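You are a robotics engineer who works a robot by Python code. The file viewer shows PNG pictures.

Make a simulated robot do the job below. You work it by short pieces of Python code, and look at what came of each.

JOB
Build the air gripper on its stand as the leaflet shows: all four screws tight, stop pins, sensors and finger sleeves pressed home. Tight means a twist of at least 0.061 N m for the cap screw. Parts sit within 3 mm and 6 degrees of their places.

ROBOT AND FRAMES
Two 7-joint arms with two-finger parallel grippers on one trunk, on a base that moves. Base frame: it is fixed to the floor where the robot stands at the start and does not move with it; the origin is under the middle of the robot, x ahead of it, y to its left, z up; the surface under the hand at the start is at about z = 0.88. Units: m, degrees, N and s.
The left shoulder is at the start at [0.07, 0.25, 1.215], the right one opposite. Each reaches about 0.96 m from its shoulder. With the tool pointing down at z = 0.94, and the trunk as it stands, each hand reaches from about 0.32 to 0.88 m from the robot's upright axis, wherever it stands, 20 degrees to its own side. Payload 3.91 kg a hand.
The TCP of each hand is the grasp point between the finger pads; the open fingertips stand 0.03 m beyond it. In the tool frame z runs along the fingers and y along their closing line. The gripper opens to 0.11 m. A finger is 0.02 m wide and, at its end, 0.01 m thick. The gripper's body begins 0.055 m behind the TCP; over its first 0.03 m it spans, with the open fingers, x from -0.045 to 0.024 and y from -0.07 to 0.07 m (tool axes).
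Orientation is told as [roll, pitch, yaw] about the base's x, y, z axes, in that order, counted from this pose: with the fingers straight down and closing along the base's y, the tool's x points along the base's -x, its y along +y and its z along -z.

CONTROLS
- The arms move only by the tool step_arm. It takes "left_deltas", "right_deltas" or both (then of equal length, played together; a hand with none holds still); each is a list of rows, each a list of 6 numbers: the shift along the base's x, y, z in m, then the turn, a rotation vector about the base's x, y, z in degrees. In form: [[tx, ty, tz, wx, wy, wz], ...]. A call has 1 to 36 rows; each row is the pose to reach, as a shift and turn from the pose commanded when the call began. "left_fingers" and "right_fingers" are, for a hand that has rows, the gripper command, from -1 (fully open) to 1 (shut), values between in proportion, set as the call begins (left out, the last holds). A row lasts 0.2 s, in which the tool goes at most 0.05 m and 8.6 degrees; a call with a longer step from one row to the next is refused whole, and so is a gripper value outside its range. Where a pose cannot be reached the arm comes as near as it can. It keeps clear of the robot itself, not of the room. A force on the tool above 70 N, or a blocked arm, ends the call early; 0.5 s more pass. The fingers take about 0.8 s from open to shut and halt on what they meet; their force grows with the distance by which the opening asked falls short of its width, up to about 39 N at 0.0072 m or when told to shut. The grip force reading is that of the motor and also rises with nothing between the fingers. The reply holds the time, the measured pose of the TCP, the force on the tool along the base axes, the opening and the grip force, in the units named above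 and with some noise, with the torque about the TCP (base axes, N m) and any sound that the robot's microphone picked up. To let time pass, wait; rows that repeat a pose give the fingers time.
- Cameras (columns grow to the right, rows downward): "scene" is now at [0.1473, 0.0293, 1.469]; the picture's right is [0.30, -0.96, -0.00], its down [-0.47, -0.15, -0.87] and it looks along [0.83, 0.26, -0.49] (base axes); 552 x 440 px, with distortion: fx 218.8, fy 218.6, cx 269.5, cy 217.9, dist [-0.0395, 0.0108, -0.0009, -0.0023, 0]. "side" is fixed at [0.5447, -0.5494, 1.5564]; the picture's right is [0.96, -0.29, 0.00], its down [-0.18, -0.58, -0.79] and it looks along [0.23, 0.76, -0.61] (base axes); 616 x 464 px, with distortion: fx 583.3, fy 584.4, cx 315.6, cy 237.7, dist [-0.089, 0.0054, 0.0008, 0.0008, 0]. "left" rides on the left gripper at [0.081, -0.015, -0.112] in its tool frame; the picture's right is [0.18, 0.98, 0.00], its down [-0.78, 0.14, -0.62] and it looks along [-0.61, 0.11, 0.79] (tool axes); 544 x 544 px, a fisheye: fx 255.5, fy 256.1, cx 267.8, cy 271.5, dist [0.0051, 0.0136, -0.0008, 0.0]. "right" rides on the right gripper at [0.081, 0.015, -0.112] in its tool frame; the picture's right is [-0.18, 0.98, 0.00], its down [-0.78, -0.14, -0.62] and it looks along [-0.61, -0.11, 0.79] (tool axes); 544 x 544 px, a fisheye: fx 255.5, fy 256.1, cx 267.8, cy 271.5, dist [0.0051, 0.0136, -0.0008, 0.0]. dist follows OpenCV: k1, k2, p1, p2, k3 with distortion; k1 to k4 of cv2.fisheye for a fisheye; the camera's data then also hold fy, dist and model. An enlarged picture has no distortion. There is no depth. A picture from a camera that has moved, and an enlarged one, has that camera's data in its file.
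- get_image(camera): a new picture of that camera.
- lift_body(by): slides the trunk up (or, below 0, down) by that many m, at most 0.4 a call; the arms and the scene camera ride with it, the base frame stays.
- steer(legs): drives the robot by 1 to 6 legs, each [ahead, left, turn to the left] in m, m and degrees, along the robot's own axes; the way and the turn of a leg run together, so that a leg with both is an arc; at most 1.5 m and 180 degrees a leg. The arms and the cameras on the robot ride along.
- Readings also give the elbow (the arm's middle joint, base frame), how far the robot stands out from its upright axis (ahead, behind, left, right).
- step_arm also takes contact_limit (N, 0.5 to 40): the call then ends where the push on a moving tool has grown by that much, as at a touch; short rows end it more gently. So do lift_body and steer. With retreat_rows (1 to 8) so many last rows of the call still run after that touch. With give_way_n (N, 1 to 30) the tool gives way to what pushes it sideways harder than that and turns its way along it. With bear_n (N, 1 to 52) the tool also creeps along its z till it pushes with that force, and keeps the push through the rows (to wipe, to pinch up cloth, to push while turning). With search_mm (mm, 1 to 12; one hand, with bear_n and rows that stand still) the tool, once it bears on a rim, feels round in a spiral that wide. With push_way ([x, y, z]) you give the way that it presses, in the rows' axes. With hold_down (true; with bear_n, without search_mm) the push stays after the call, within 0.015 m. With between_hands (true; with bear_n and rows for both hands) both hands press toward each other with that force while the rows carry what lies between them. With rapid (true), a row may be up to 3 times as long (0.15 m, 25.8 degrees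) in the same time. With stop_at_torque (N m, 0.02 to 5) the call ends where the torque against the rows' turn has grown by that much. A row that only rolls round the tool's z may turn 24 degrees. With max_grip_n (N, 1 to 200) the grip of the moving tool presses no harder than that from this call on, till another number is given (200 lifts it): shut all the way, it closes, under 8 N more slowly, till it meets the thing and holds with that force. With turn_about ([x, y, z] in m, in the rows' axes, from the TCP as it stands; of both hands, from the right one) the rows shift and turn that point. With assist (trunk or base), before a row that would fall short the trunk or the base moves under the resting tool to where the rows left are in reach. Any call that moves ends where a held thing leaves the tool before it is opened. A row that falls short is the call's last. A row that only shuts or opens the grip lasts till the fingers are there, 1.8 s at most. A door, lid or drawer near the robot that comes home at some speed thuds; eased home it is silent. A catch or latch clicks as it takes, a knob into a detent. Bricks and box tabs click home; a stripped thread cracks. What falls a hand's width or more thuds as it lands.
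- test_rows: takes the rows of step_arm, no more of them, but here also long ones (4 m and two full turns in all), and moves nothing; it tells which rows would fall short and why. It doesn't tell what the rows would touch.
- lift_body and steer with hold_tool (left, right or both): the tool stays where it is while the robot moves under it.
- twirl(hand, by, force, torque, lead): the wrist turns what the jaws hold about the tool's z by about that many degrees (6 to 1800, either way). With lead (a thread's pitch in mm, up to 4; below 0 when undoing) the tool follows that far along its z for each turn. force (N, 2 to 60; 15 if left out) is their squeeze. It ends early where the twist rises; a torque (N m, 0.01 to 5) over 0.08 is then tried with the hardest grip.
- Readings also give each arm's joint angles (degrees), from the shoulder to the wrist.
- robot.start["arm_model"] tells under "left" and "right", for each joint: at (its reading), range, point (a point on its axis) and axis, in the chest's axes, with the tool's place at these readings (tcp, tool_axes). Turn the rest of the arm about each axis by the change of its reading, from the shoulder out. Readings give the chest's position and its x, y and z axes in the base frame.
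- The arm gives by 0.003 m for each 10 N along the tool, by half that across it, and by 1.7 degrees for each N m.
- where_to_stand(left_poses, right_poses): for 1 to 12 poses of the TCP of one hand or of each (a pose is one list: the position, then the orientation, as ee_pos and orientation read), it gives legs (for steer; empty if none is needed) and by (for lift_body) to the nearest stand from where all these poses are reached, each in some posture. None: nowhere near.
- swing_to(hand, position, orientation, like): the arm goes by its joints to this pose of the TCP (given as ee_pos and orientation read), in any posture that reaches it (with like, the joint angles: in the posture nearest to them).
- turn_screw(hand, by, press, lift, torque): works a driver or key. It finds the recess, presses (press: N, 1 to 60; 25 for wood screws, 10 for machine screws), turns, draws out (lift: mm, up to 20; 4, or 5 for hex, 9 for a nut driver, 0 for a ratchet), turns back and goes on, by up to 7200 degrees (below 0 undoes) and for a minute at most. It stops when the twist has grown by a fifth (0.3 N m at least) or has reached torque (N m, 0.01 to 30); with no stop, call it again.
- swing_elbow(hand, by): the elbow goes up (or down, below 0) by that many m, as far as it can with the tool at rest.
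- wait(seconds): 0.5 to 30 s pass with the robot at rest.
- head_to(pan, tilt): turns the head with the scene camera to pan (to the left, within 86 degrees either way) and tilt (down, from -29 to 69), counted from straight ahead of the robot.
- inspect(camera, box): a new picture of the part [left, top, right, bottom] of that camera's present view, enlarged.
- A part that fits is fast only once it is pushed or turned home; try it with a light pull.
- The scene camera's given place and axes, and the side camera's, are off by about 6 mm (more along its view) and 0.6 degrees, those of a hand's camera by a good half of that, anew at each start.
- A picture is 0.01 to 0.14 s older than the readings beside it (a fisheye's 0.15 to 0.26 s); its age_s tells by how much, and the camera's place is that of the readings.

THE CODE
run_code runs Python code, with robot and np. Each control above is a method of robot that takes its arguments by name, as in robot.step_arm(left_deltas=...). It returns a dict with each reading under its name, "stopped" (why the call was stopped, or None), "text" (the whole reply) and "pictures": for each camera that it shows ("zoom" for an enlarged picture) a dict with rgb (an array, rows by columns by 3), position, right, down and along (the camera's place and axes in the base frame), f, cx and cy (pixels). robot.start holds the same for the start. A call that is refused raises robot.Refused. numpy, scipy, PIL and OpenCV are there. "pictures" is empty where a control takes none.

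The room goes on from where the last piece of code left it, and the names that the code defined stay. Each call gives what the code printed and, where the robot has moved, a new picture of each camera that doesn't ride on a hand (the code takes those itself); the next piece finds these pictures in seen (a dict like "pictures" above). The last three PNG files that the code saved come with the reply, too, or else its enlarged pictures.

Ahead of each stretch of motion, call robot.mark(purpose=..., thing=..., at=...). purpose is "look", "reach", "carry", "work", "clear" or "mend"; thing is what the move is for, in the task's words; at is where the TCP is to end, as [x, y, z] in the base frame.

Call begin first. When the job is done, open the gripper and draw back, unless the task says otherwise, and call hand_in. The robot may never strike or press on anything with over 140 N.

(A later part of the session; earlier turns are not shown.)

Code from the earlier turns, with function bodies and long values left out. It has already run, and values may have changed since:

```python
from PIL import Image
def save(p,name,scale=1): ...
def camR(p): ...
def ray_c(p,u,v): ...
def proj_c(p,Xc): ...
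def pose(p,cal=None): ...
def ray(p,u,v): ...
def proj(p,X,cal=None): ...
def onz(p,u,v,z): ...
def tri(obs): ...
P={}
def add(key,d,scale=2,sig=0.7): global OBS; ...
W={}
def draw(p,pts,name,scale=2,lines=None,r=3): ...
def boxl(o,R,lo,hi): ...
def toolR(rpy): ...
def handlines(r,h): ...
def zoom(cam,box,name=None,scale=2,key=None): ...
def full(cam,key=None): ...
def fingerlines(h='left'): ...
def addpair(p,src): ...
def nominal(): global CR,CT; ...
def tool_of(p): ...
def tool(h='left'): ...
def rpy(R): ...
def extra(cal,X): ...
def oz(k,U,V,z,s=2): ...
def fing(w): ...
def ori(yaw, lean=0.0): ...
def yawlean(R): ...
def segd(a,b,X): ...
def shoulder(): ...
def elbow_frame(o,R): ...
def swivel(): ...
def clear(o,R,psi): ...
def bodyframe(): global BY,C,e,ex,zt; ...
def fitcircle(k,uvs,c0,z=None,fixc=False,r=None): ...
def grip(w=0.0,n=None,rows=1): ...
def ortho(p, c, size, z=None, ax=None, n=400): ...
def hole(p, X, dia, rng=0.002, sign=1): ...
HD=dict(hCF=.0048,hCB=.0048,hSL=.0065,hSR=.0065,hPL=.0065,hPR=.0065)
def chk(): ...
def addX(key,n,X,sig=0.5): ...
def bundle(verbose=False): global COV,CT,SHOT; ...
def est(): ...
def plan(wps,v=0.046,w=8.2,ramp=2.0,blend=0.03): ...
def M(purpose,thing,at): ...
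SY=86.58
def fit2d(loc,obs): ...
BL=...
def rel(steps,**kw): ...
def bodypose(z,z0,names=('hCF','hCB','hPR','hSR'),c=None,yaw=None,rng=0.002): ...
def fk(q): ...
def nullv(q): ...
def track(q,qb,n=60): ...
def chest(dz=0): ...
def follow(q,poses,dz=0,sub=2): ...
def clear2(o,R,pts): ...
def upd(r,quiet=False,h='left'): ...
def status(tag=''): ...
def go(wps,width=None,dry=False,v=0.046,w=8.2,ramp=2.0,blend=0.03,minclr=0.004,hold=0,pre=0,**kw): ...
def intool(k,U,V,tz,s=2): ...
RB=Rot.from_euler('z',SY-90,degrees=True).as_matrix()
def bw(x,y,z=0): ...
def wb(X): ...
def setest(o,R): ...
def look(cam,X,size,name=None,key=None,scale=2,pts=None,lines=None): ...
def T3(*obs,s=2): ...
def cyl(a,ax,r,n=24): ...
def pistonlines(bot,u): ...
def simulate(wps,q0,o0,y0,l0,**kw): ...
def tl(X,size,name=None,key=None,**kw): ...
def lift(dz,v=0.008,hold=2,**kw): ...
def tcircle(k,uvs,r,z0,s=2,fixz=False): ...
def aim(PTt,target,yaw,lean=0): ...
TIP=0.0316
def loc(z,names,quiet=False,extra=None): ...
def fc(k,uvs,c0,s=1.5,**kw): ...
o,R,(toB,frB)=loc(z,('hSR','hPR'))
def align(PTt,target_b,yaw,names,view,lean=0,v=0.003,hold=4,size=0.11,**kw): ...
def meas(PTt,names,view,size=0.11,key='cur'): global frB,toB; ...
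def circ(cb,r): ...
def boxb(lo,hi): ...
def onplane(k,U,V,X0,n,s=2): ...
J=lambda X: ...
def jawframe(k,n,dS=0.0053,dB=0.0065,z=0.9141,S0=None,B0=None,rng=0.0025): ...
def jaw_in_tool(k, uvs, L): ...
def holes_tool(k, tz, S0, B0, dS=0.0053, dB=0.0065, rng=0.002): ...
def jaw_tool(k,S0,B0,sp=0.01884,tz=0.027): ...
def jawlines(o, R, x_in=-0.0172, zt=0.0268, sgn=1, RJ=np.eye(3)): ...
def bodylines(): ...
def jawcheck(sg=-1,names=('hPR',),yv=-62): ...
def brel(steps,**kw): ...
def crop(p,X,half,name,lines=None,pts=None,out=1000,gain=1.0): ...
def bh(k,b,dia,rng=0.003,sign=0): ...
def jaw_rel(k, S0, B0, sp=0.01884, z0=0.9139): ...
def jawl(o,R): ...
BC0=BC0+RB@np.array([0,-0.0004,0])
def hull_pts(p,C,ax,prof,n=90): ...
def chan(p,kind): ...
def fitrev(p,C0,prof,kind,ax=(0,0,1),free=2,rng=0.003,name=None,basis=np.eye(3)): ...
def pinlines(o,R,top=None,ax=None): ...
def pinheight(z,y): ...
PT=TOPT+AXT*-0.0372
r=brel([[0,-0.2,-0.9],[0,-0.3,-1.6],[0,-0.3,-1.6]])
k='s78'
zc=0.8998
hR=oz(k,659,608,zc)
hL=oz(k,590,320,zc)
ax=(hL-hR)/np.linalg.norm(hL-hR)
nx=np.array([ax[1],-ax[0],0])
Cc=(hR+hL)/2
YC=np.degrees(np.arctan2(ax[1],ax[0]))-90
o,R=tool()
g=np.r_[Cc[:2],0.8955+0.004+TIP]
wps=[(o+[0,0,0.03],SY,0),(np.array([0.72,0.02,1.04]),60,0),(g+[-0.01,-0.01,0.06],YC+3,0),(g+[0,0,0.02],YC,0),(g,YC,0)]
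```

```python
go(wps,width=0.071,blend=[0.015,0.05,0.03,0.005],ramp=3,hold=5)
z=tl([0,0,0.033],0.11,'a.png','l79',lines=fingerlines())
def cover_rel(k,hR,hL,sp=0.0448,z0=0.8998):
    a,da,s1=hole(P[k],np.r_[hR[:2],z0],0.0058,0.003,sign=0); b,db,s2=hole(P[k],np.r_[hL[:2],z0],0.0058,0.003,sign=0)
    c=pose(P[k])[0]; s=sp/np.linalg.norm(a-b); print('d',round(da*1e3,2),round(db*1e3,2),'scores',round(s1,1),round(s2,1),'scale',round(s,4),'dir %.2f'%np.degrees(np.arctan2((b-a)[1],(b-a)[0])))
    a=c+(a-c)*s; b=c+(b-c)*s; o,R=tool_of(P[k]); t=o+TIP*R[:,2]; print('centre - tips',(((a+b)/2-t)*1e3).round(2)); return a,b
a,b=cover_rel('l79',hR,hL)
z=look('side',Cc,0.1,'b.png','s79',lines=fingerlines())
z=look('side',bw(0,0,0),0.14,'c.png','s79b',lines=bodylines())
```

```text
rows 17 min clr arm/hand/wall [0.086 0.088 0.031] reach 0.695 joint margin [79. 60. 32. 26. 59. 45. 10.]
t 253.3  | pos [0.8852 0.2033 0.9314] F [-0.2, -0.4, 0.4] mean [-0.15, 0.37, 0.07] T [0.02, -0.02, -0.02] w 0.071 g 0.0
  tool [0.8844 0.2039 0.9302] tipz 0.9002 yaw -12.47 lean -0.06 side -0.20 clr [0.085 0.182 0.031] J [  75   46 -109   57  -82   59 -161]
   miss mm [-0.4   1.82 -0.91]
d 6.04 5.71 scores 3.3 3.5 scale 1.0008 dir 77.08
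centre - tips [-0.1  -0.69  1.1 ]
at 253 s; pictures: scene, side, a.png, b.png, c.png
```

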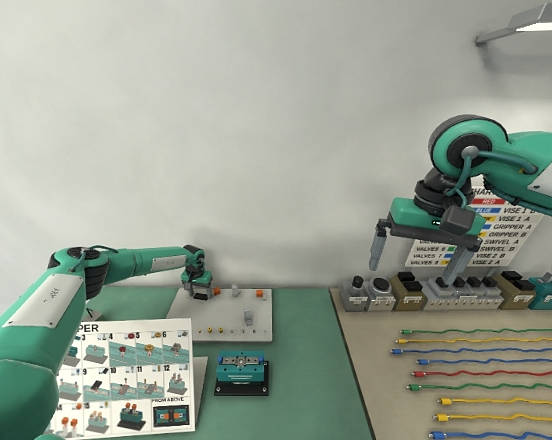

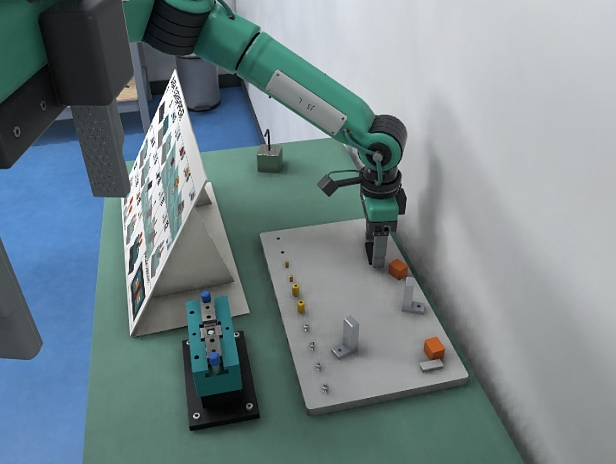

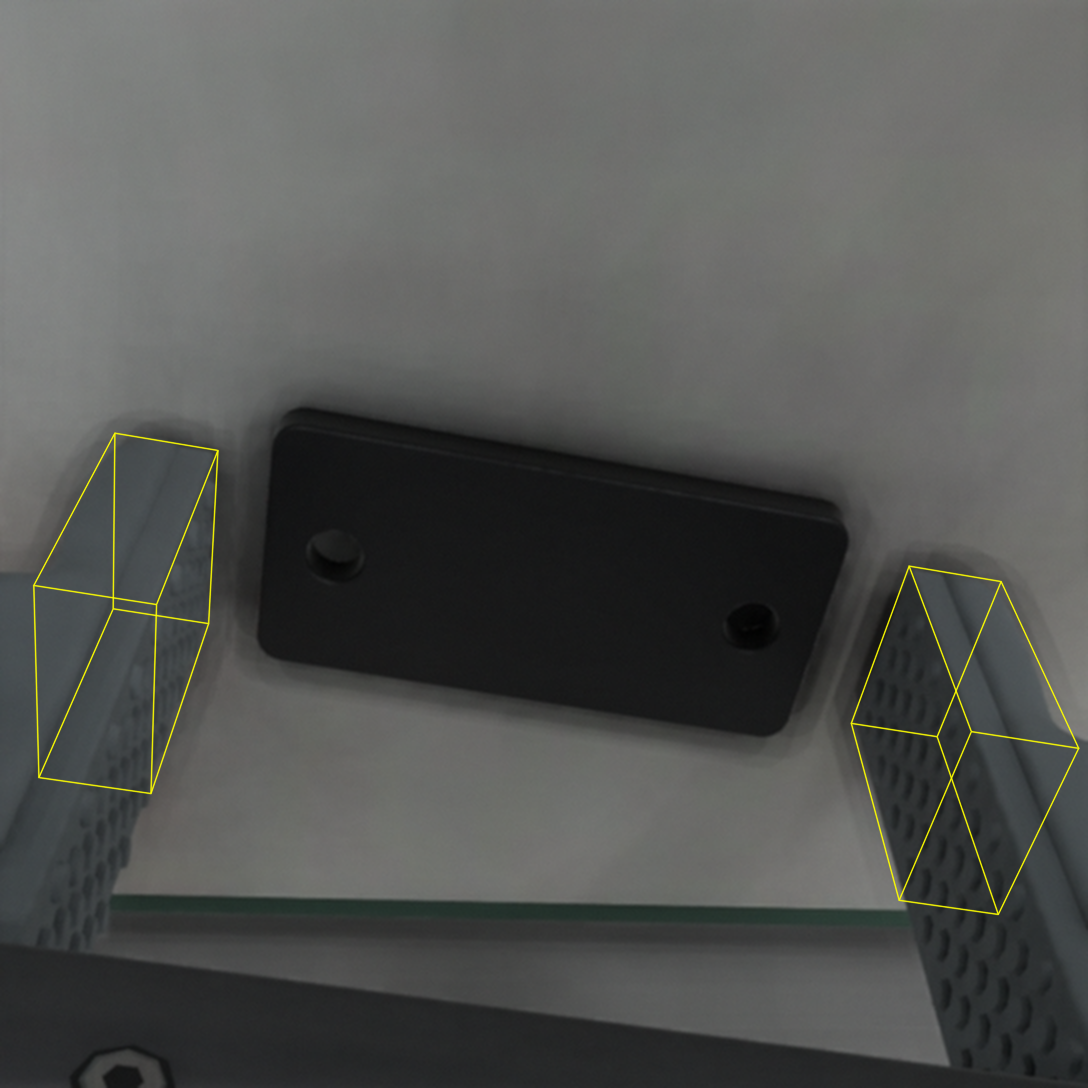

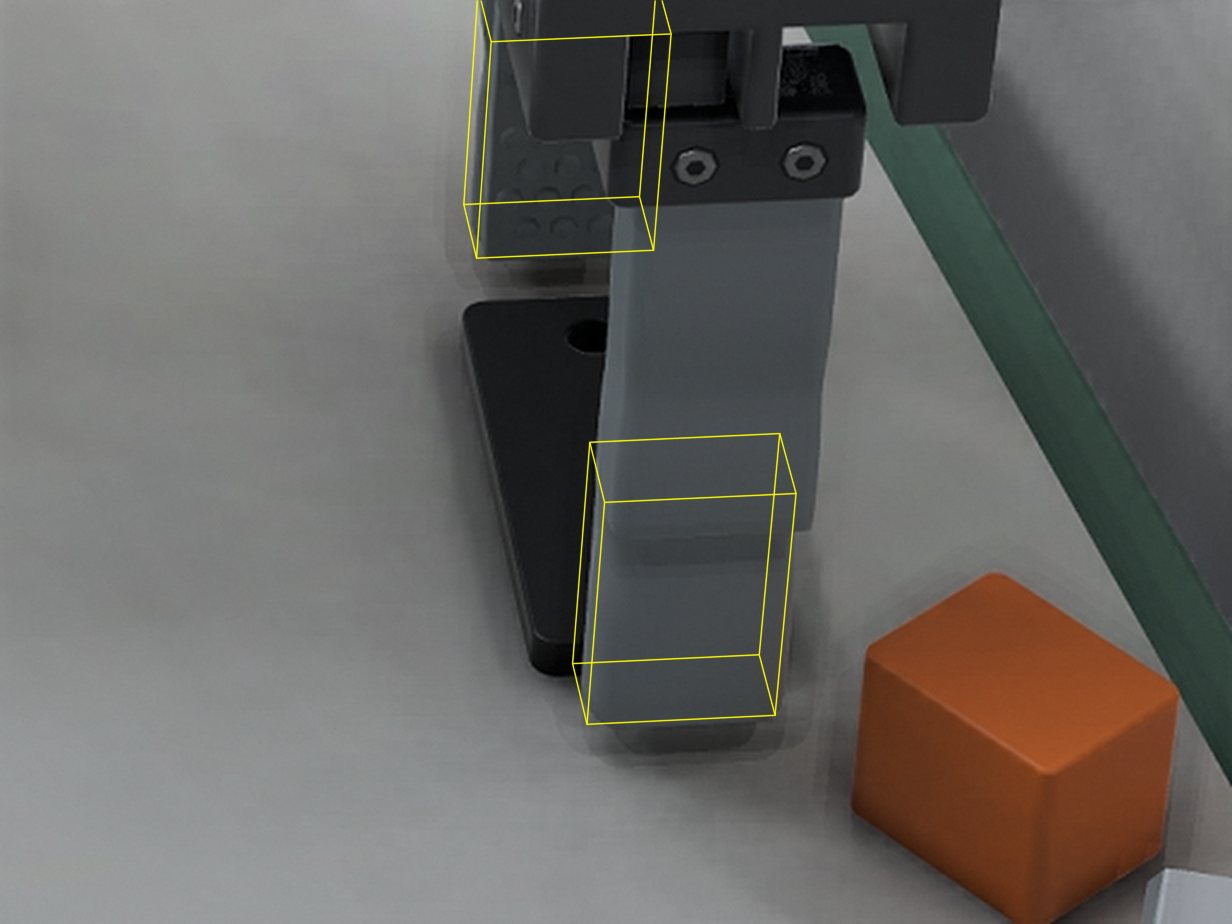

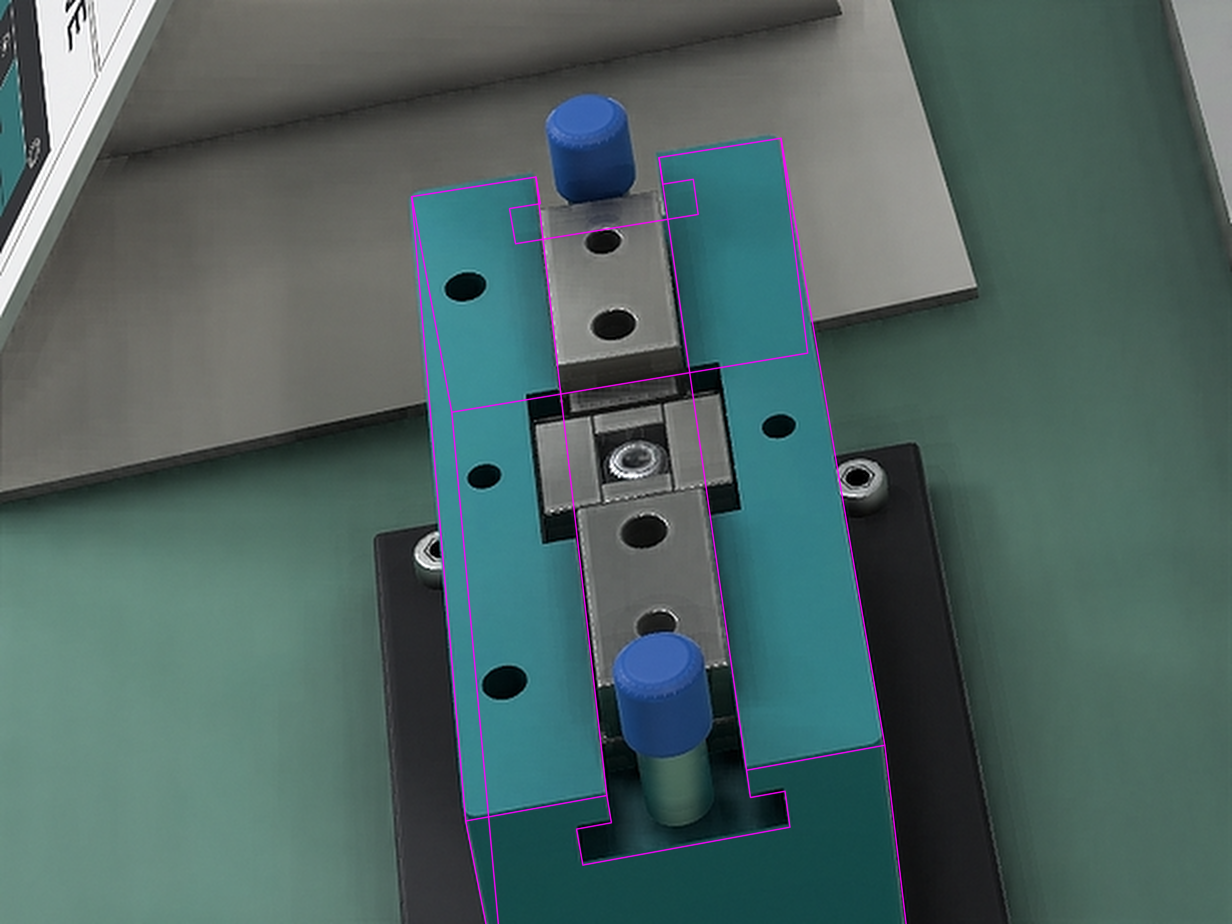

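```python
M('reach','cover',tool()[0]+[0,0,-0.0033])
r=rel([[-0.0001,-0.0005,-0.0012],[-0.0001,-0.0007,-0.0022],[-0.0001,-0.0007,-0.003],[-0.0001,-0.0007,-0.0037],[-0.0001,-0.0007,-0.0044],[-0.0001,-0.0007,-0.005]],contact_limit=2)
r=rel([[0,0,0.0002]]*4,left_fingers=1,max_grip_n=20)
z=tl([0,0,0.033],0.1,None,'l80'); a,b=cover_rel('l80',a,b)
o,R=tool()
M('carry','cover',o+[0,0,0.025])
lift(0.025,v=0.006,hold=3)
z=tl([0,0,0.033],0.1,'a.png','l81')
z=look('side',tool()[0]-[0,0,0.03],0.1,'b.png','s81')
Image.fromarray((255*(np.hstack([P['l80']['rgb'],P['l81']['rgb']])/255.)**0.6).astype('uint8')).save('c.png')
```

```text
t 254.6  | pos [0.8834 0.2026 0.9262] F [0.0, -0.1, -0.5] mean None T [-0.02, 0.01, -0.01] w 0.071 g 0.0
  tool [0.8842 0.2032 0.9258] tipz 0.8958 yaw -12.43 lean -0.03 side -0.27 clr [0.083 0.183 0.032] J [  75   46 -109   57  -82   59 -161]
t 256.2  | pos [0.8838 0.2027 0.9264] F [-0.2, 0.4, 1.0] mean [-0.14, -0.43, 0.87] T [-0.07, -0.03, -0.03] w 0.0597 g 19.5
  tool [0.8854 0.2039 0.9265] tipz 0.8965 yaw -12.71 lean -0.28 side -0.00 clr [0.084 0.185 0.03 ] J [  75   45 -109   56  -82   60 -162]
d 6.01 5.84 scores 3.9 3.6 scale 1.0023 dir 76.87
centre - tips [0.15 0.03 4.55]
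rows 7 min clr arm/hand/wall [0.085 0.176 0.03 ] reach 0.698 joint margin [93. 68. 38. 54. 81. 53. 10.]
t 258.3  | pos [0.884  0.2034 0.9518] F [0.0, -0.5, 0.3] mean [-0.04, -0.19, 0.02] T [0.0, -0.03, -0.02] w 0.0597 g 19.3
  tool [0.8843 0.2044 0.9496] tipz 0.9196 yaw -12.80 lean -0.41 side 0.09 clr [0.095 0.176 0.031] J [  77   47 -109   60  -83   62 -160]
   miss mm [-1.12  0.42 -1.97]
at 258 s; pictures: scene, side, a.png, b.png, c.png
```

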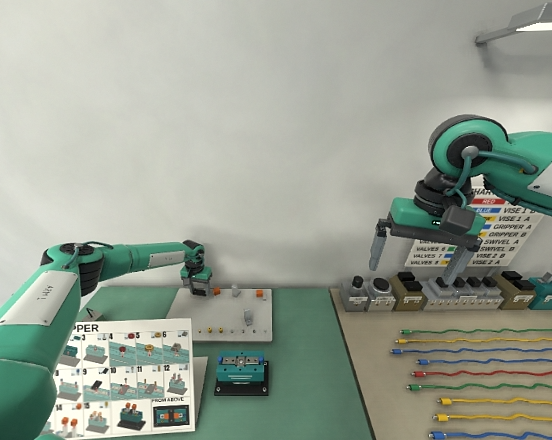

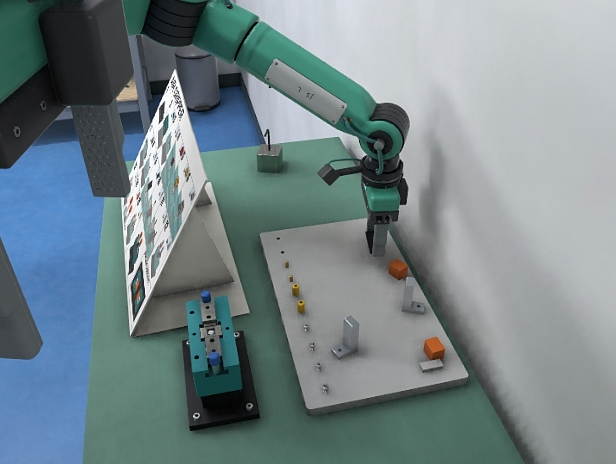

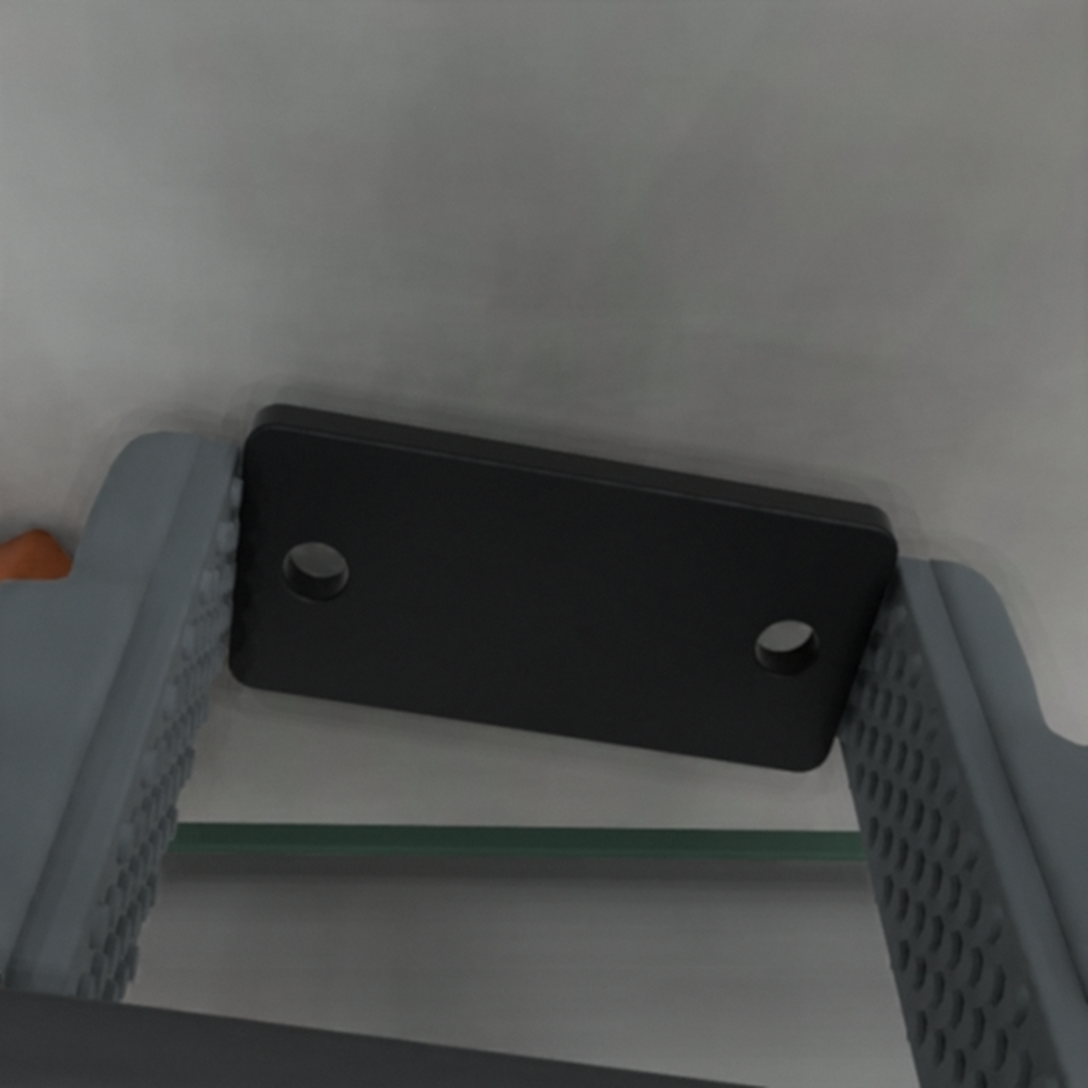

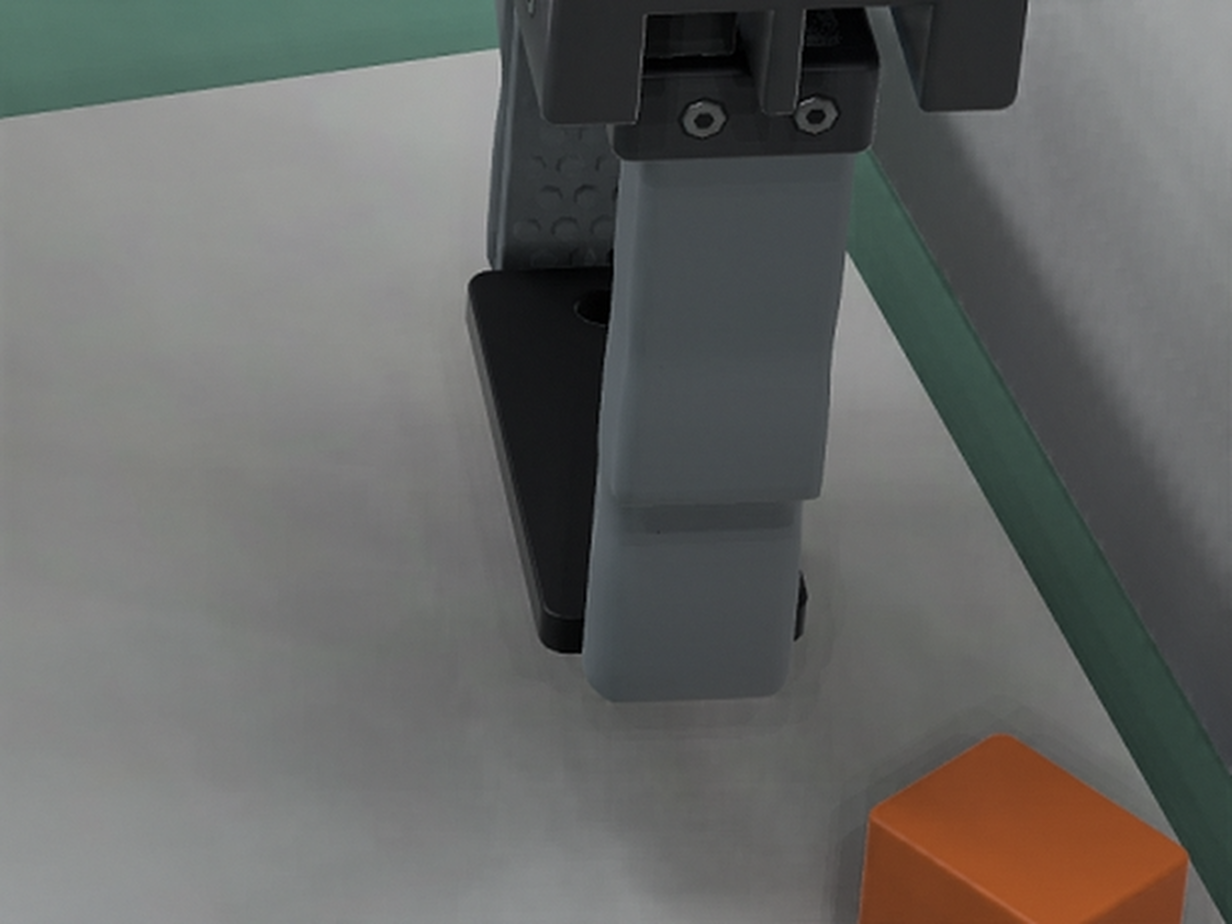

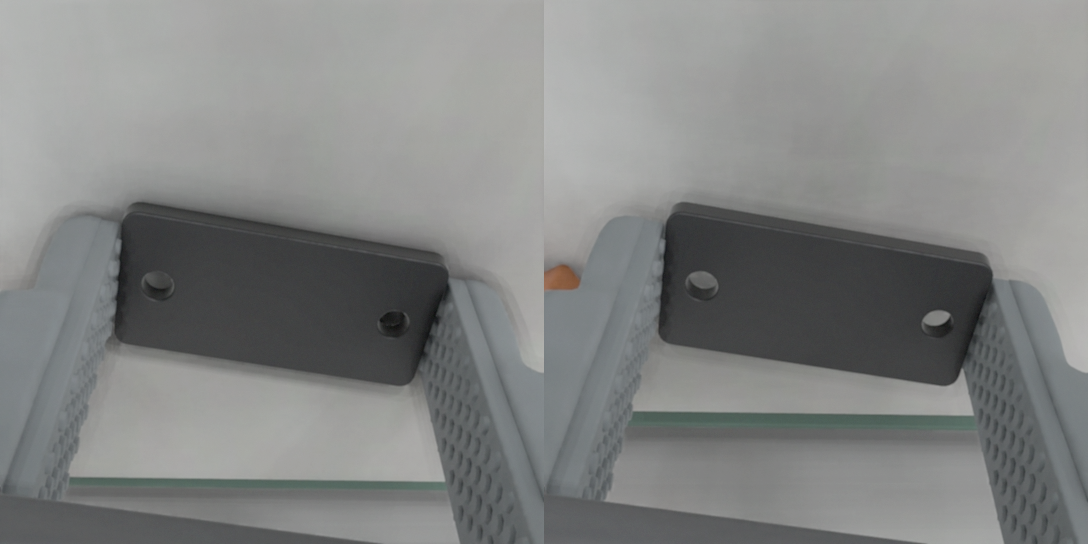

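```python
o8,R8=tool_of(P['l80']); CTt=R8.T@((a+b)/2-o8); d=R8.T@(b-a); dyaw=np.degrees(np.arctan2(d[0],d[1])); print('cover top centre in tool',CTt*1e3,'skew',dyaw)
def body_side(k):
    out=[]
    for n in ('hSL','hSR','hCF','hCB'):
        r=bh(k,BL[n]*1e3,HD[n]); print(' ',n,(r[0]-BL[n]*1e3).round(2),r[1:]); out.append(r[0]-BL[n]*1e3)
    return np.array(out)
print('s43'); 
try: body_side('s43')
except Exception as e: print(e)
print('s79b'); db=body_side('s79b')
for y,dia in ((-40.7,.0056),(-21.8,.0068),(22.6,.0068),(41.5,.0056)): print(bh('s79b',(0,y,4.6),dia))
CB=CTt+[0,0,0.0044]
tg=aim(CB,bw(0,0,10),SY)
M('carry','cover',tg)
wps=[(np.array([0.85,0.17,1.0]),5,0),(np.array([0.70,0.02,1.035]),75,0),(tg+[0.03,0,0.012],SY,0),(tg,SY,0)]
go(wps,v=0.024,w=6.5,ramp=3,blend=[0.04,0.05,0.015],hold=5)
z=look('left',bw(0,-3,0),0.13,'a.png','l82',pts={n:bw(*(BL[n]*1e3)) for n in BL})
z=look('side',bw(0,0,5),0.12,'b.png','s82',lines=bodylines())
```

```text
cover top centre in tool [-0.1183  0.0619 27.0537] skew -0.4222574148111384
s43
  hSL [2.82 3.17 0.  ] (np.float64(6.5), np.float64(0.0))
  hSR [0.22 0.07 0.  ] (np.float64(6.54), np.float64(9.9))
  hCF [2.82 3.17 0.  ] (np.float64(4.8), np.float64(0.0))
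  hCB [2.82 3.17 0.  ] (np.float64(4.8), np.float64(0.0))
s79b
  hSL [-0.46  0.97  0.  ] (np.float64(6.52), np.float64(12.0))
  hSR [-0.34  0.68  0.  ] (np.float64(6.51), np.float64(11.9))
  hCF [-0.4   0.84  0.  ] (np.float64(5.11), np.float64(12.1))
  hCB [-0.14  0.93  0.  ] (np.float64(5.11), np.float64(11.6))
(array([  0.05, -39.56,   4.6 ]), np.float64(5.65), np.float64(8.7))
(array([  0.04, -20.58,   4.6 ]), np.float64(6.77), np.float64(11.1))
(array([-0.56, 24.15,  4.6 ]), np.float64(6.79), np.float64(12.3))
(array([-0.54, 43.19,  4.6 ]), np.float64(5.55), np.float64(11.5))
t 264.4  | pos [0.5702 0.0141 1.0233] F [0.1, -0.1, -0.2] mean [0.06, 0.01, -0.31] T [-0.01, -0.02, 0.01] w 0.0597 g 19.8
  tool [0.57   0.0123 1.0223] tipz 0.9923 yaw 86.48 lean 0.45 side -0.03 clr [0.064 0.075 0.321] J [  88   46 -116  122 -107   68    7]
   miss mm [ 0.28 -2.06  1.4 ]
at 264 s; pictures: scene, side, a.png, b.png
```

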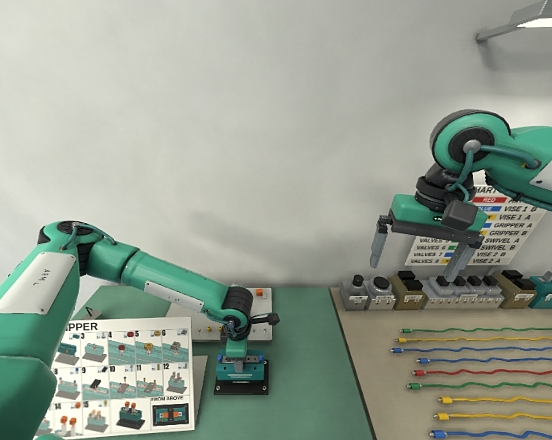

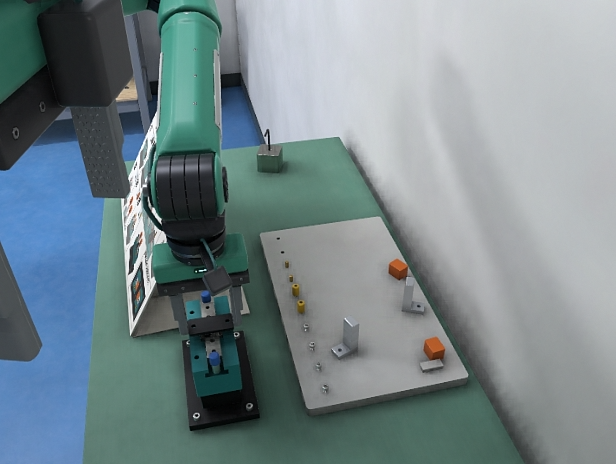

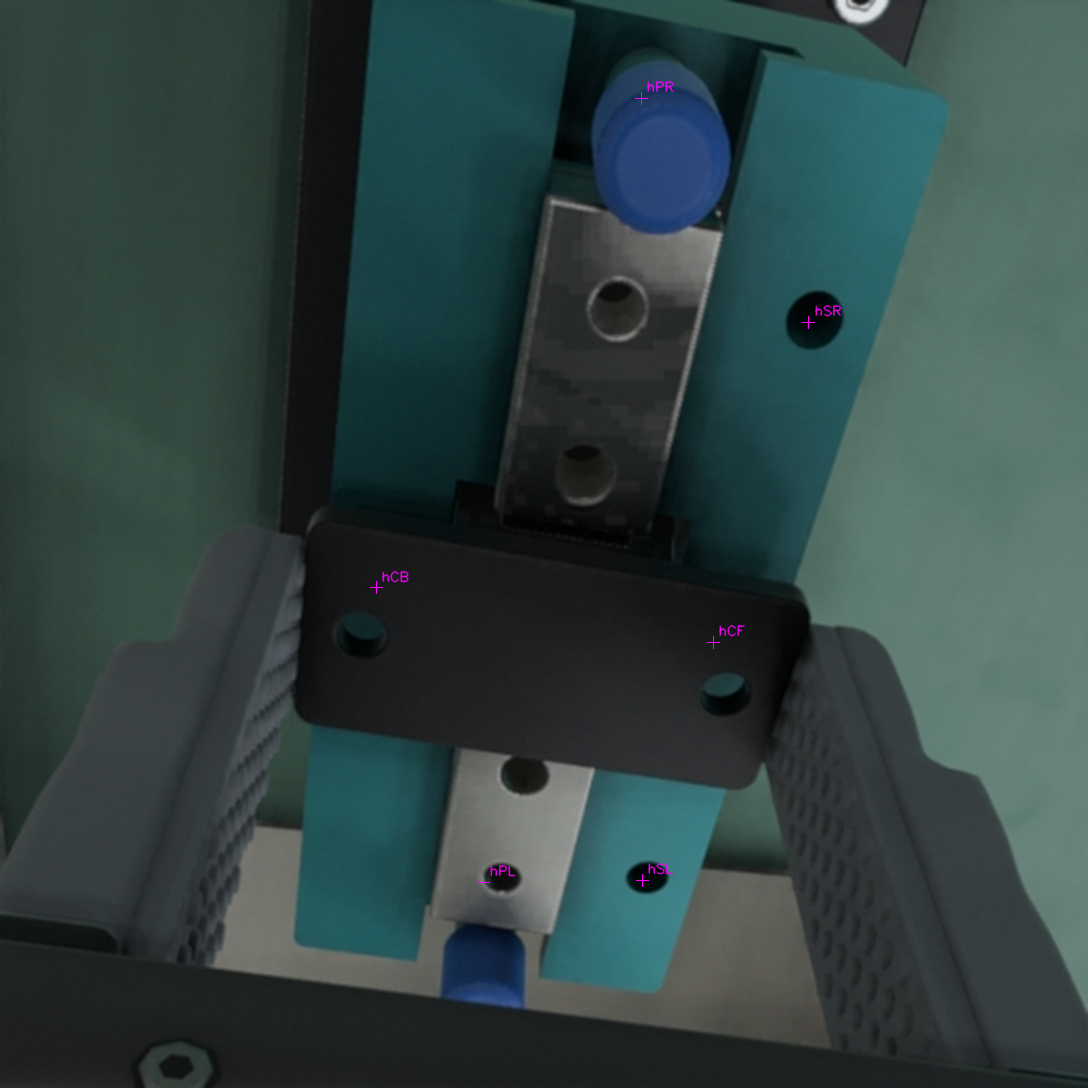

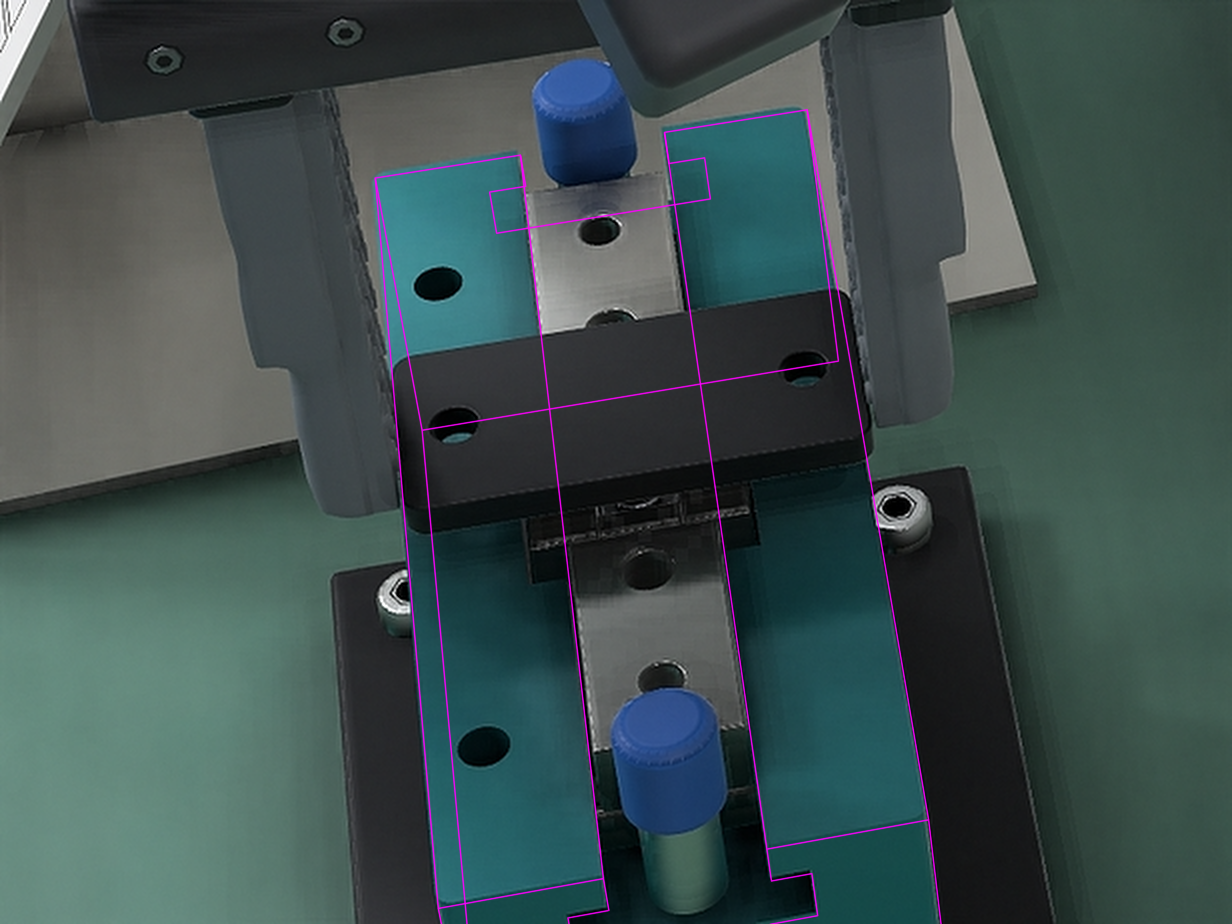

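```python
BC0=BC0+RB@np.array([-0.0004,0.0006,0])
def cov_meas(key='cur'):
    b=meas(CB,('hSR','hSL'),(0,-3,0),size=0.13,key=key); o,R=est()
    e=R@np.array([np.sin(np.radians(dyaw)),np.cos(np.radians(dyaw)),0]); eb=RB.T@e; sk=np.degrees(np.arctan2(-eb[1],-eb[0])); print('   cover yaw in body %.2f'%sk); return b,sk
b,sk=cov_meas()
yw=yawlean(est()[1])[0]-sk
tg=aim(CB,bw(0,0,1.3),yw,-0.2)
M('carry','cover',tg)
go([(aim(CB,bw(0,0.2,7),yw,-0.2),yw,-0.2),(tg,yw,-0.2)],v=0.004,hold=5,contact_limit=3)
b,sk=cov_meas('l83')
draw(P['l83'],{n:frB(BL[n]*1e3) for n in BL},'a.png')
z=look('side',bw(0,0,2),0.08,'b.png','s83',lines=[cyl(bw(x,0,5.7),[0,0,1],0.003) for x in (-22.4,22.4)])
```

```text
loc: n 2 seen off [-0.4  -0.72 -0.6   0.04] res 0.02 | tips in body [ 1.23 -1.77 11.85] yaw 86.44 lean 0.45
   PART at [ 1.17 -1.65 12.  ]
   cover yaw in body -0.56
t 266.2 STOP stopped in row 6 (left hand): the force on the tool changed by as much as was asked; the commanded pose now li | pos [0.5688 0.0157 1.012 ] F [-0.4, -0.5, 0.0] mean None T [-0.01, 0.04, -0.01] w 0.0597 g 18.6
  tool [0.5687 0.0151 1.0127] tipz 0.9827 yaw 87.26 lean -0.37 side 0.10 clr [0.056 0.071 0.322] J [  88   46 -118  121 -108   66    8]
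loc: n 2 seen off [-0.68 -0.69  0.35  0.04] res 0.00 | tips in body [0.02 0.45 1.39] yaw 87.22 lean -0.37
   PART at [-0.04  0.57  1.53]
   cover yaw in body 0.22
at 266 s; pictures: scene, side, a.png, b.png
```

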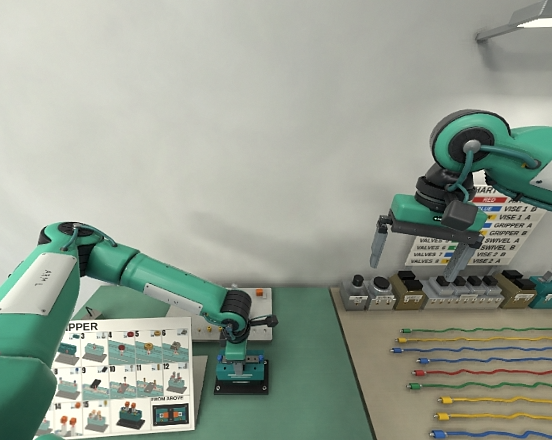

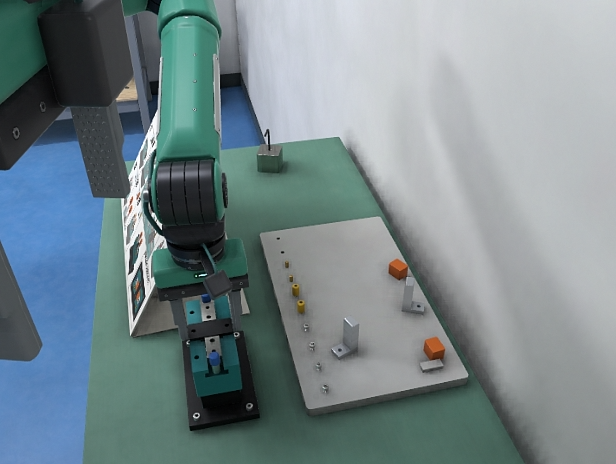

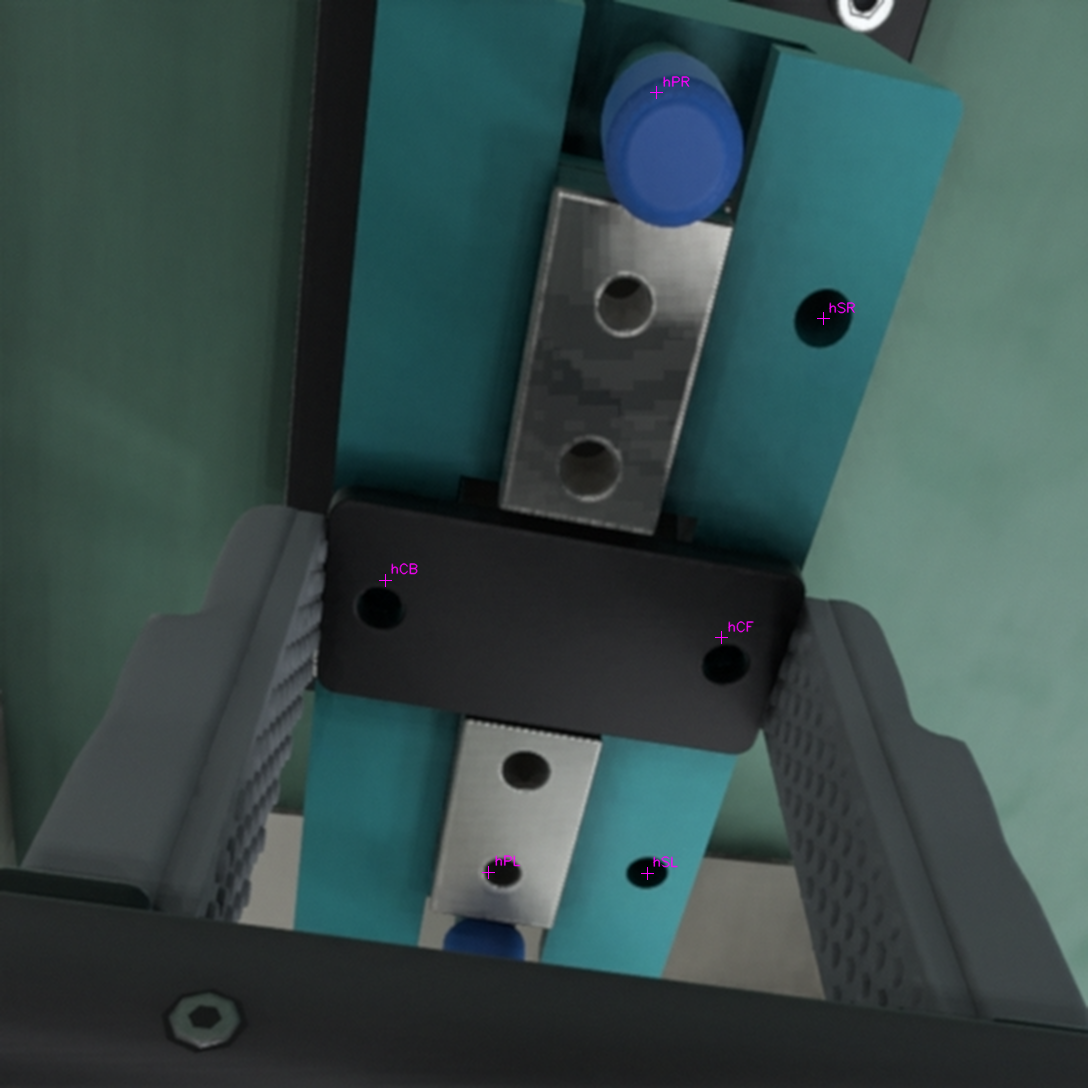

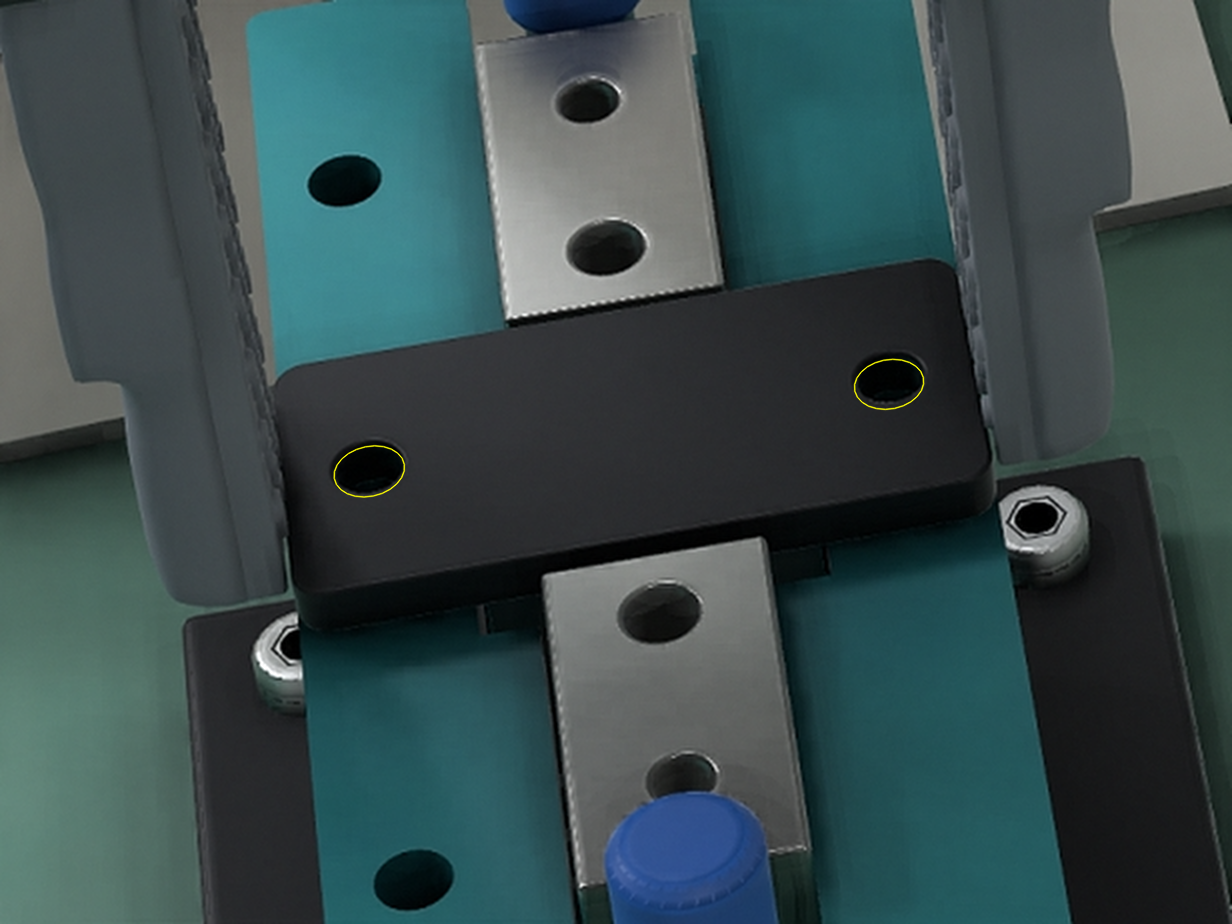

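```python
upd(robot.wait(seconds=0.6)); status()
b,sk=cov_meas('l84')
z=tl([0,0,0.03],0.075,None,'l84b'); o,R=tool()
f=crop(z,o+R@CTt,260,'a.png',lines=[cyl(frB([x,0,0]),[0,0,1],0.0025) for x in (-22.4,22.4)]+[(cyl(o+R@(CTt+[s*0.0224*np.sin(np.radians(dyaw)),s*0.0224,0]),[0,0,1],0.003),(255,0,255)) for s in (-1,1)],gain=2.0)
z=look('scene',bw(-25,0,2),0.06,'b.png','c84',lines=bodylines())
```

```text
t 266.8  | pos [0.5688 0.0157 1.012 ] F [-0.4, -0.2, 0.0] mean [0.02, 0.18, -0.41] T [0.02, 0.01, 0.02] w 0.0597 g 19.3
  tool [0.5686 0.0151 1.0127] tipz 0.9827 yaw 87.26 lean -0.37 side 0.10 clr [0.056 0.071 0.322] J [  88   46 -118  121 -108   66    8]
loc: n 2 seen off [-0.84 -0.61  0.34  0.04] res 0.00 | tips in body [0.08 0.37 1.39] yaw 87.22 lean -0.37
   PART at [0.02 0.49 1.54]
   cover yaw in body 0.21
at 267 s; pictures: scene, side, a.png, b.png
```

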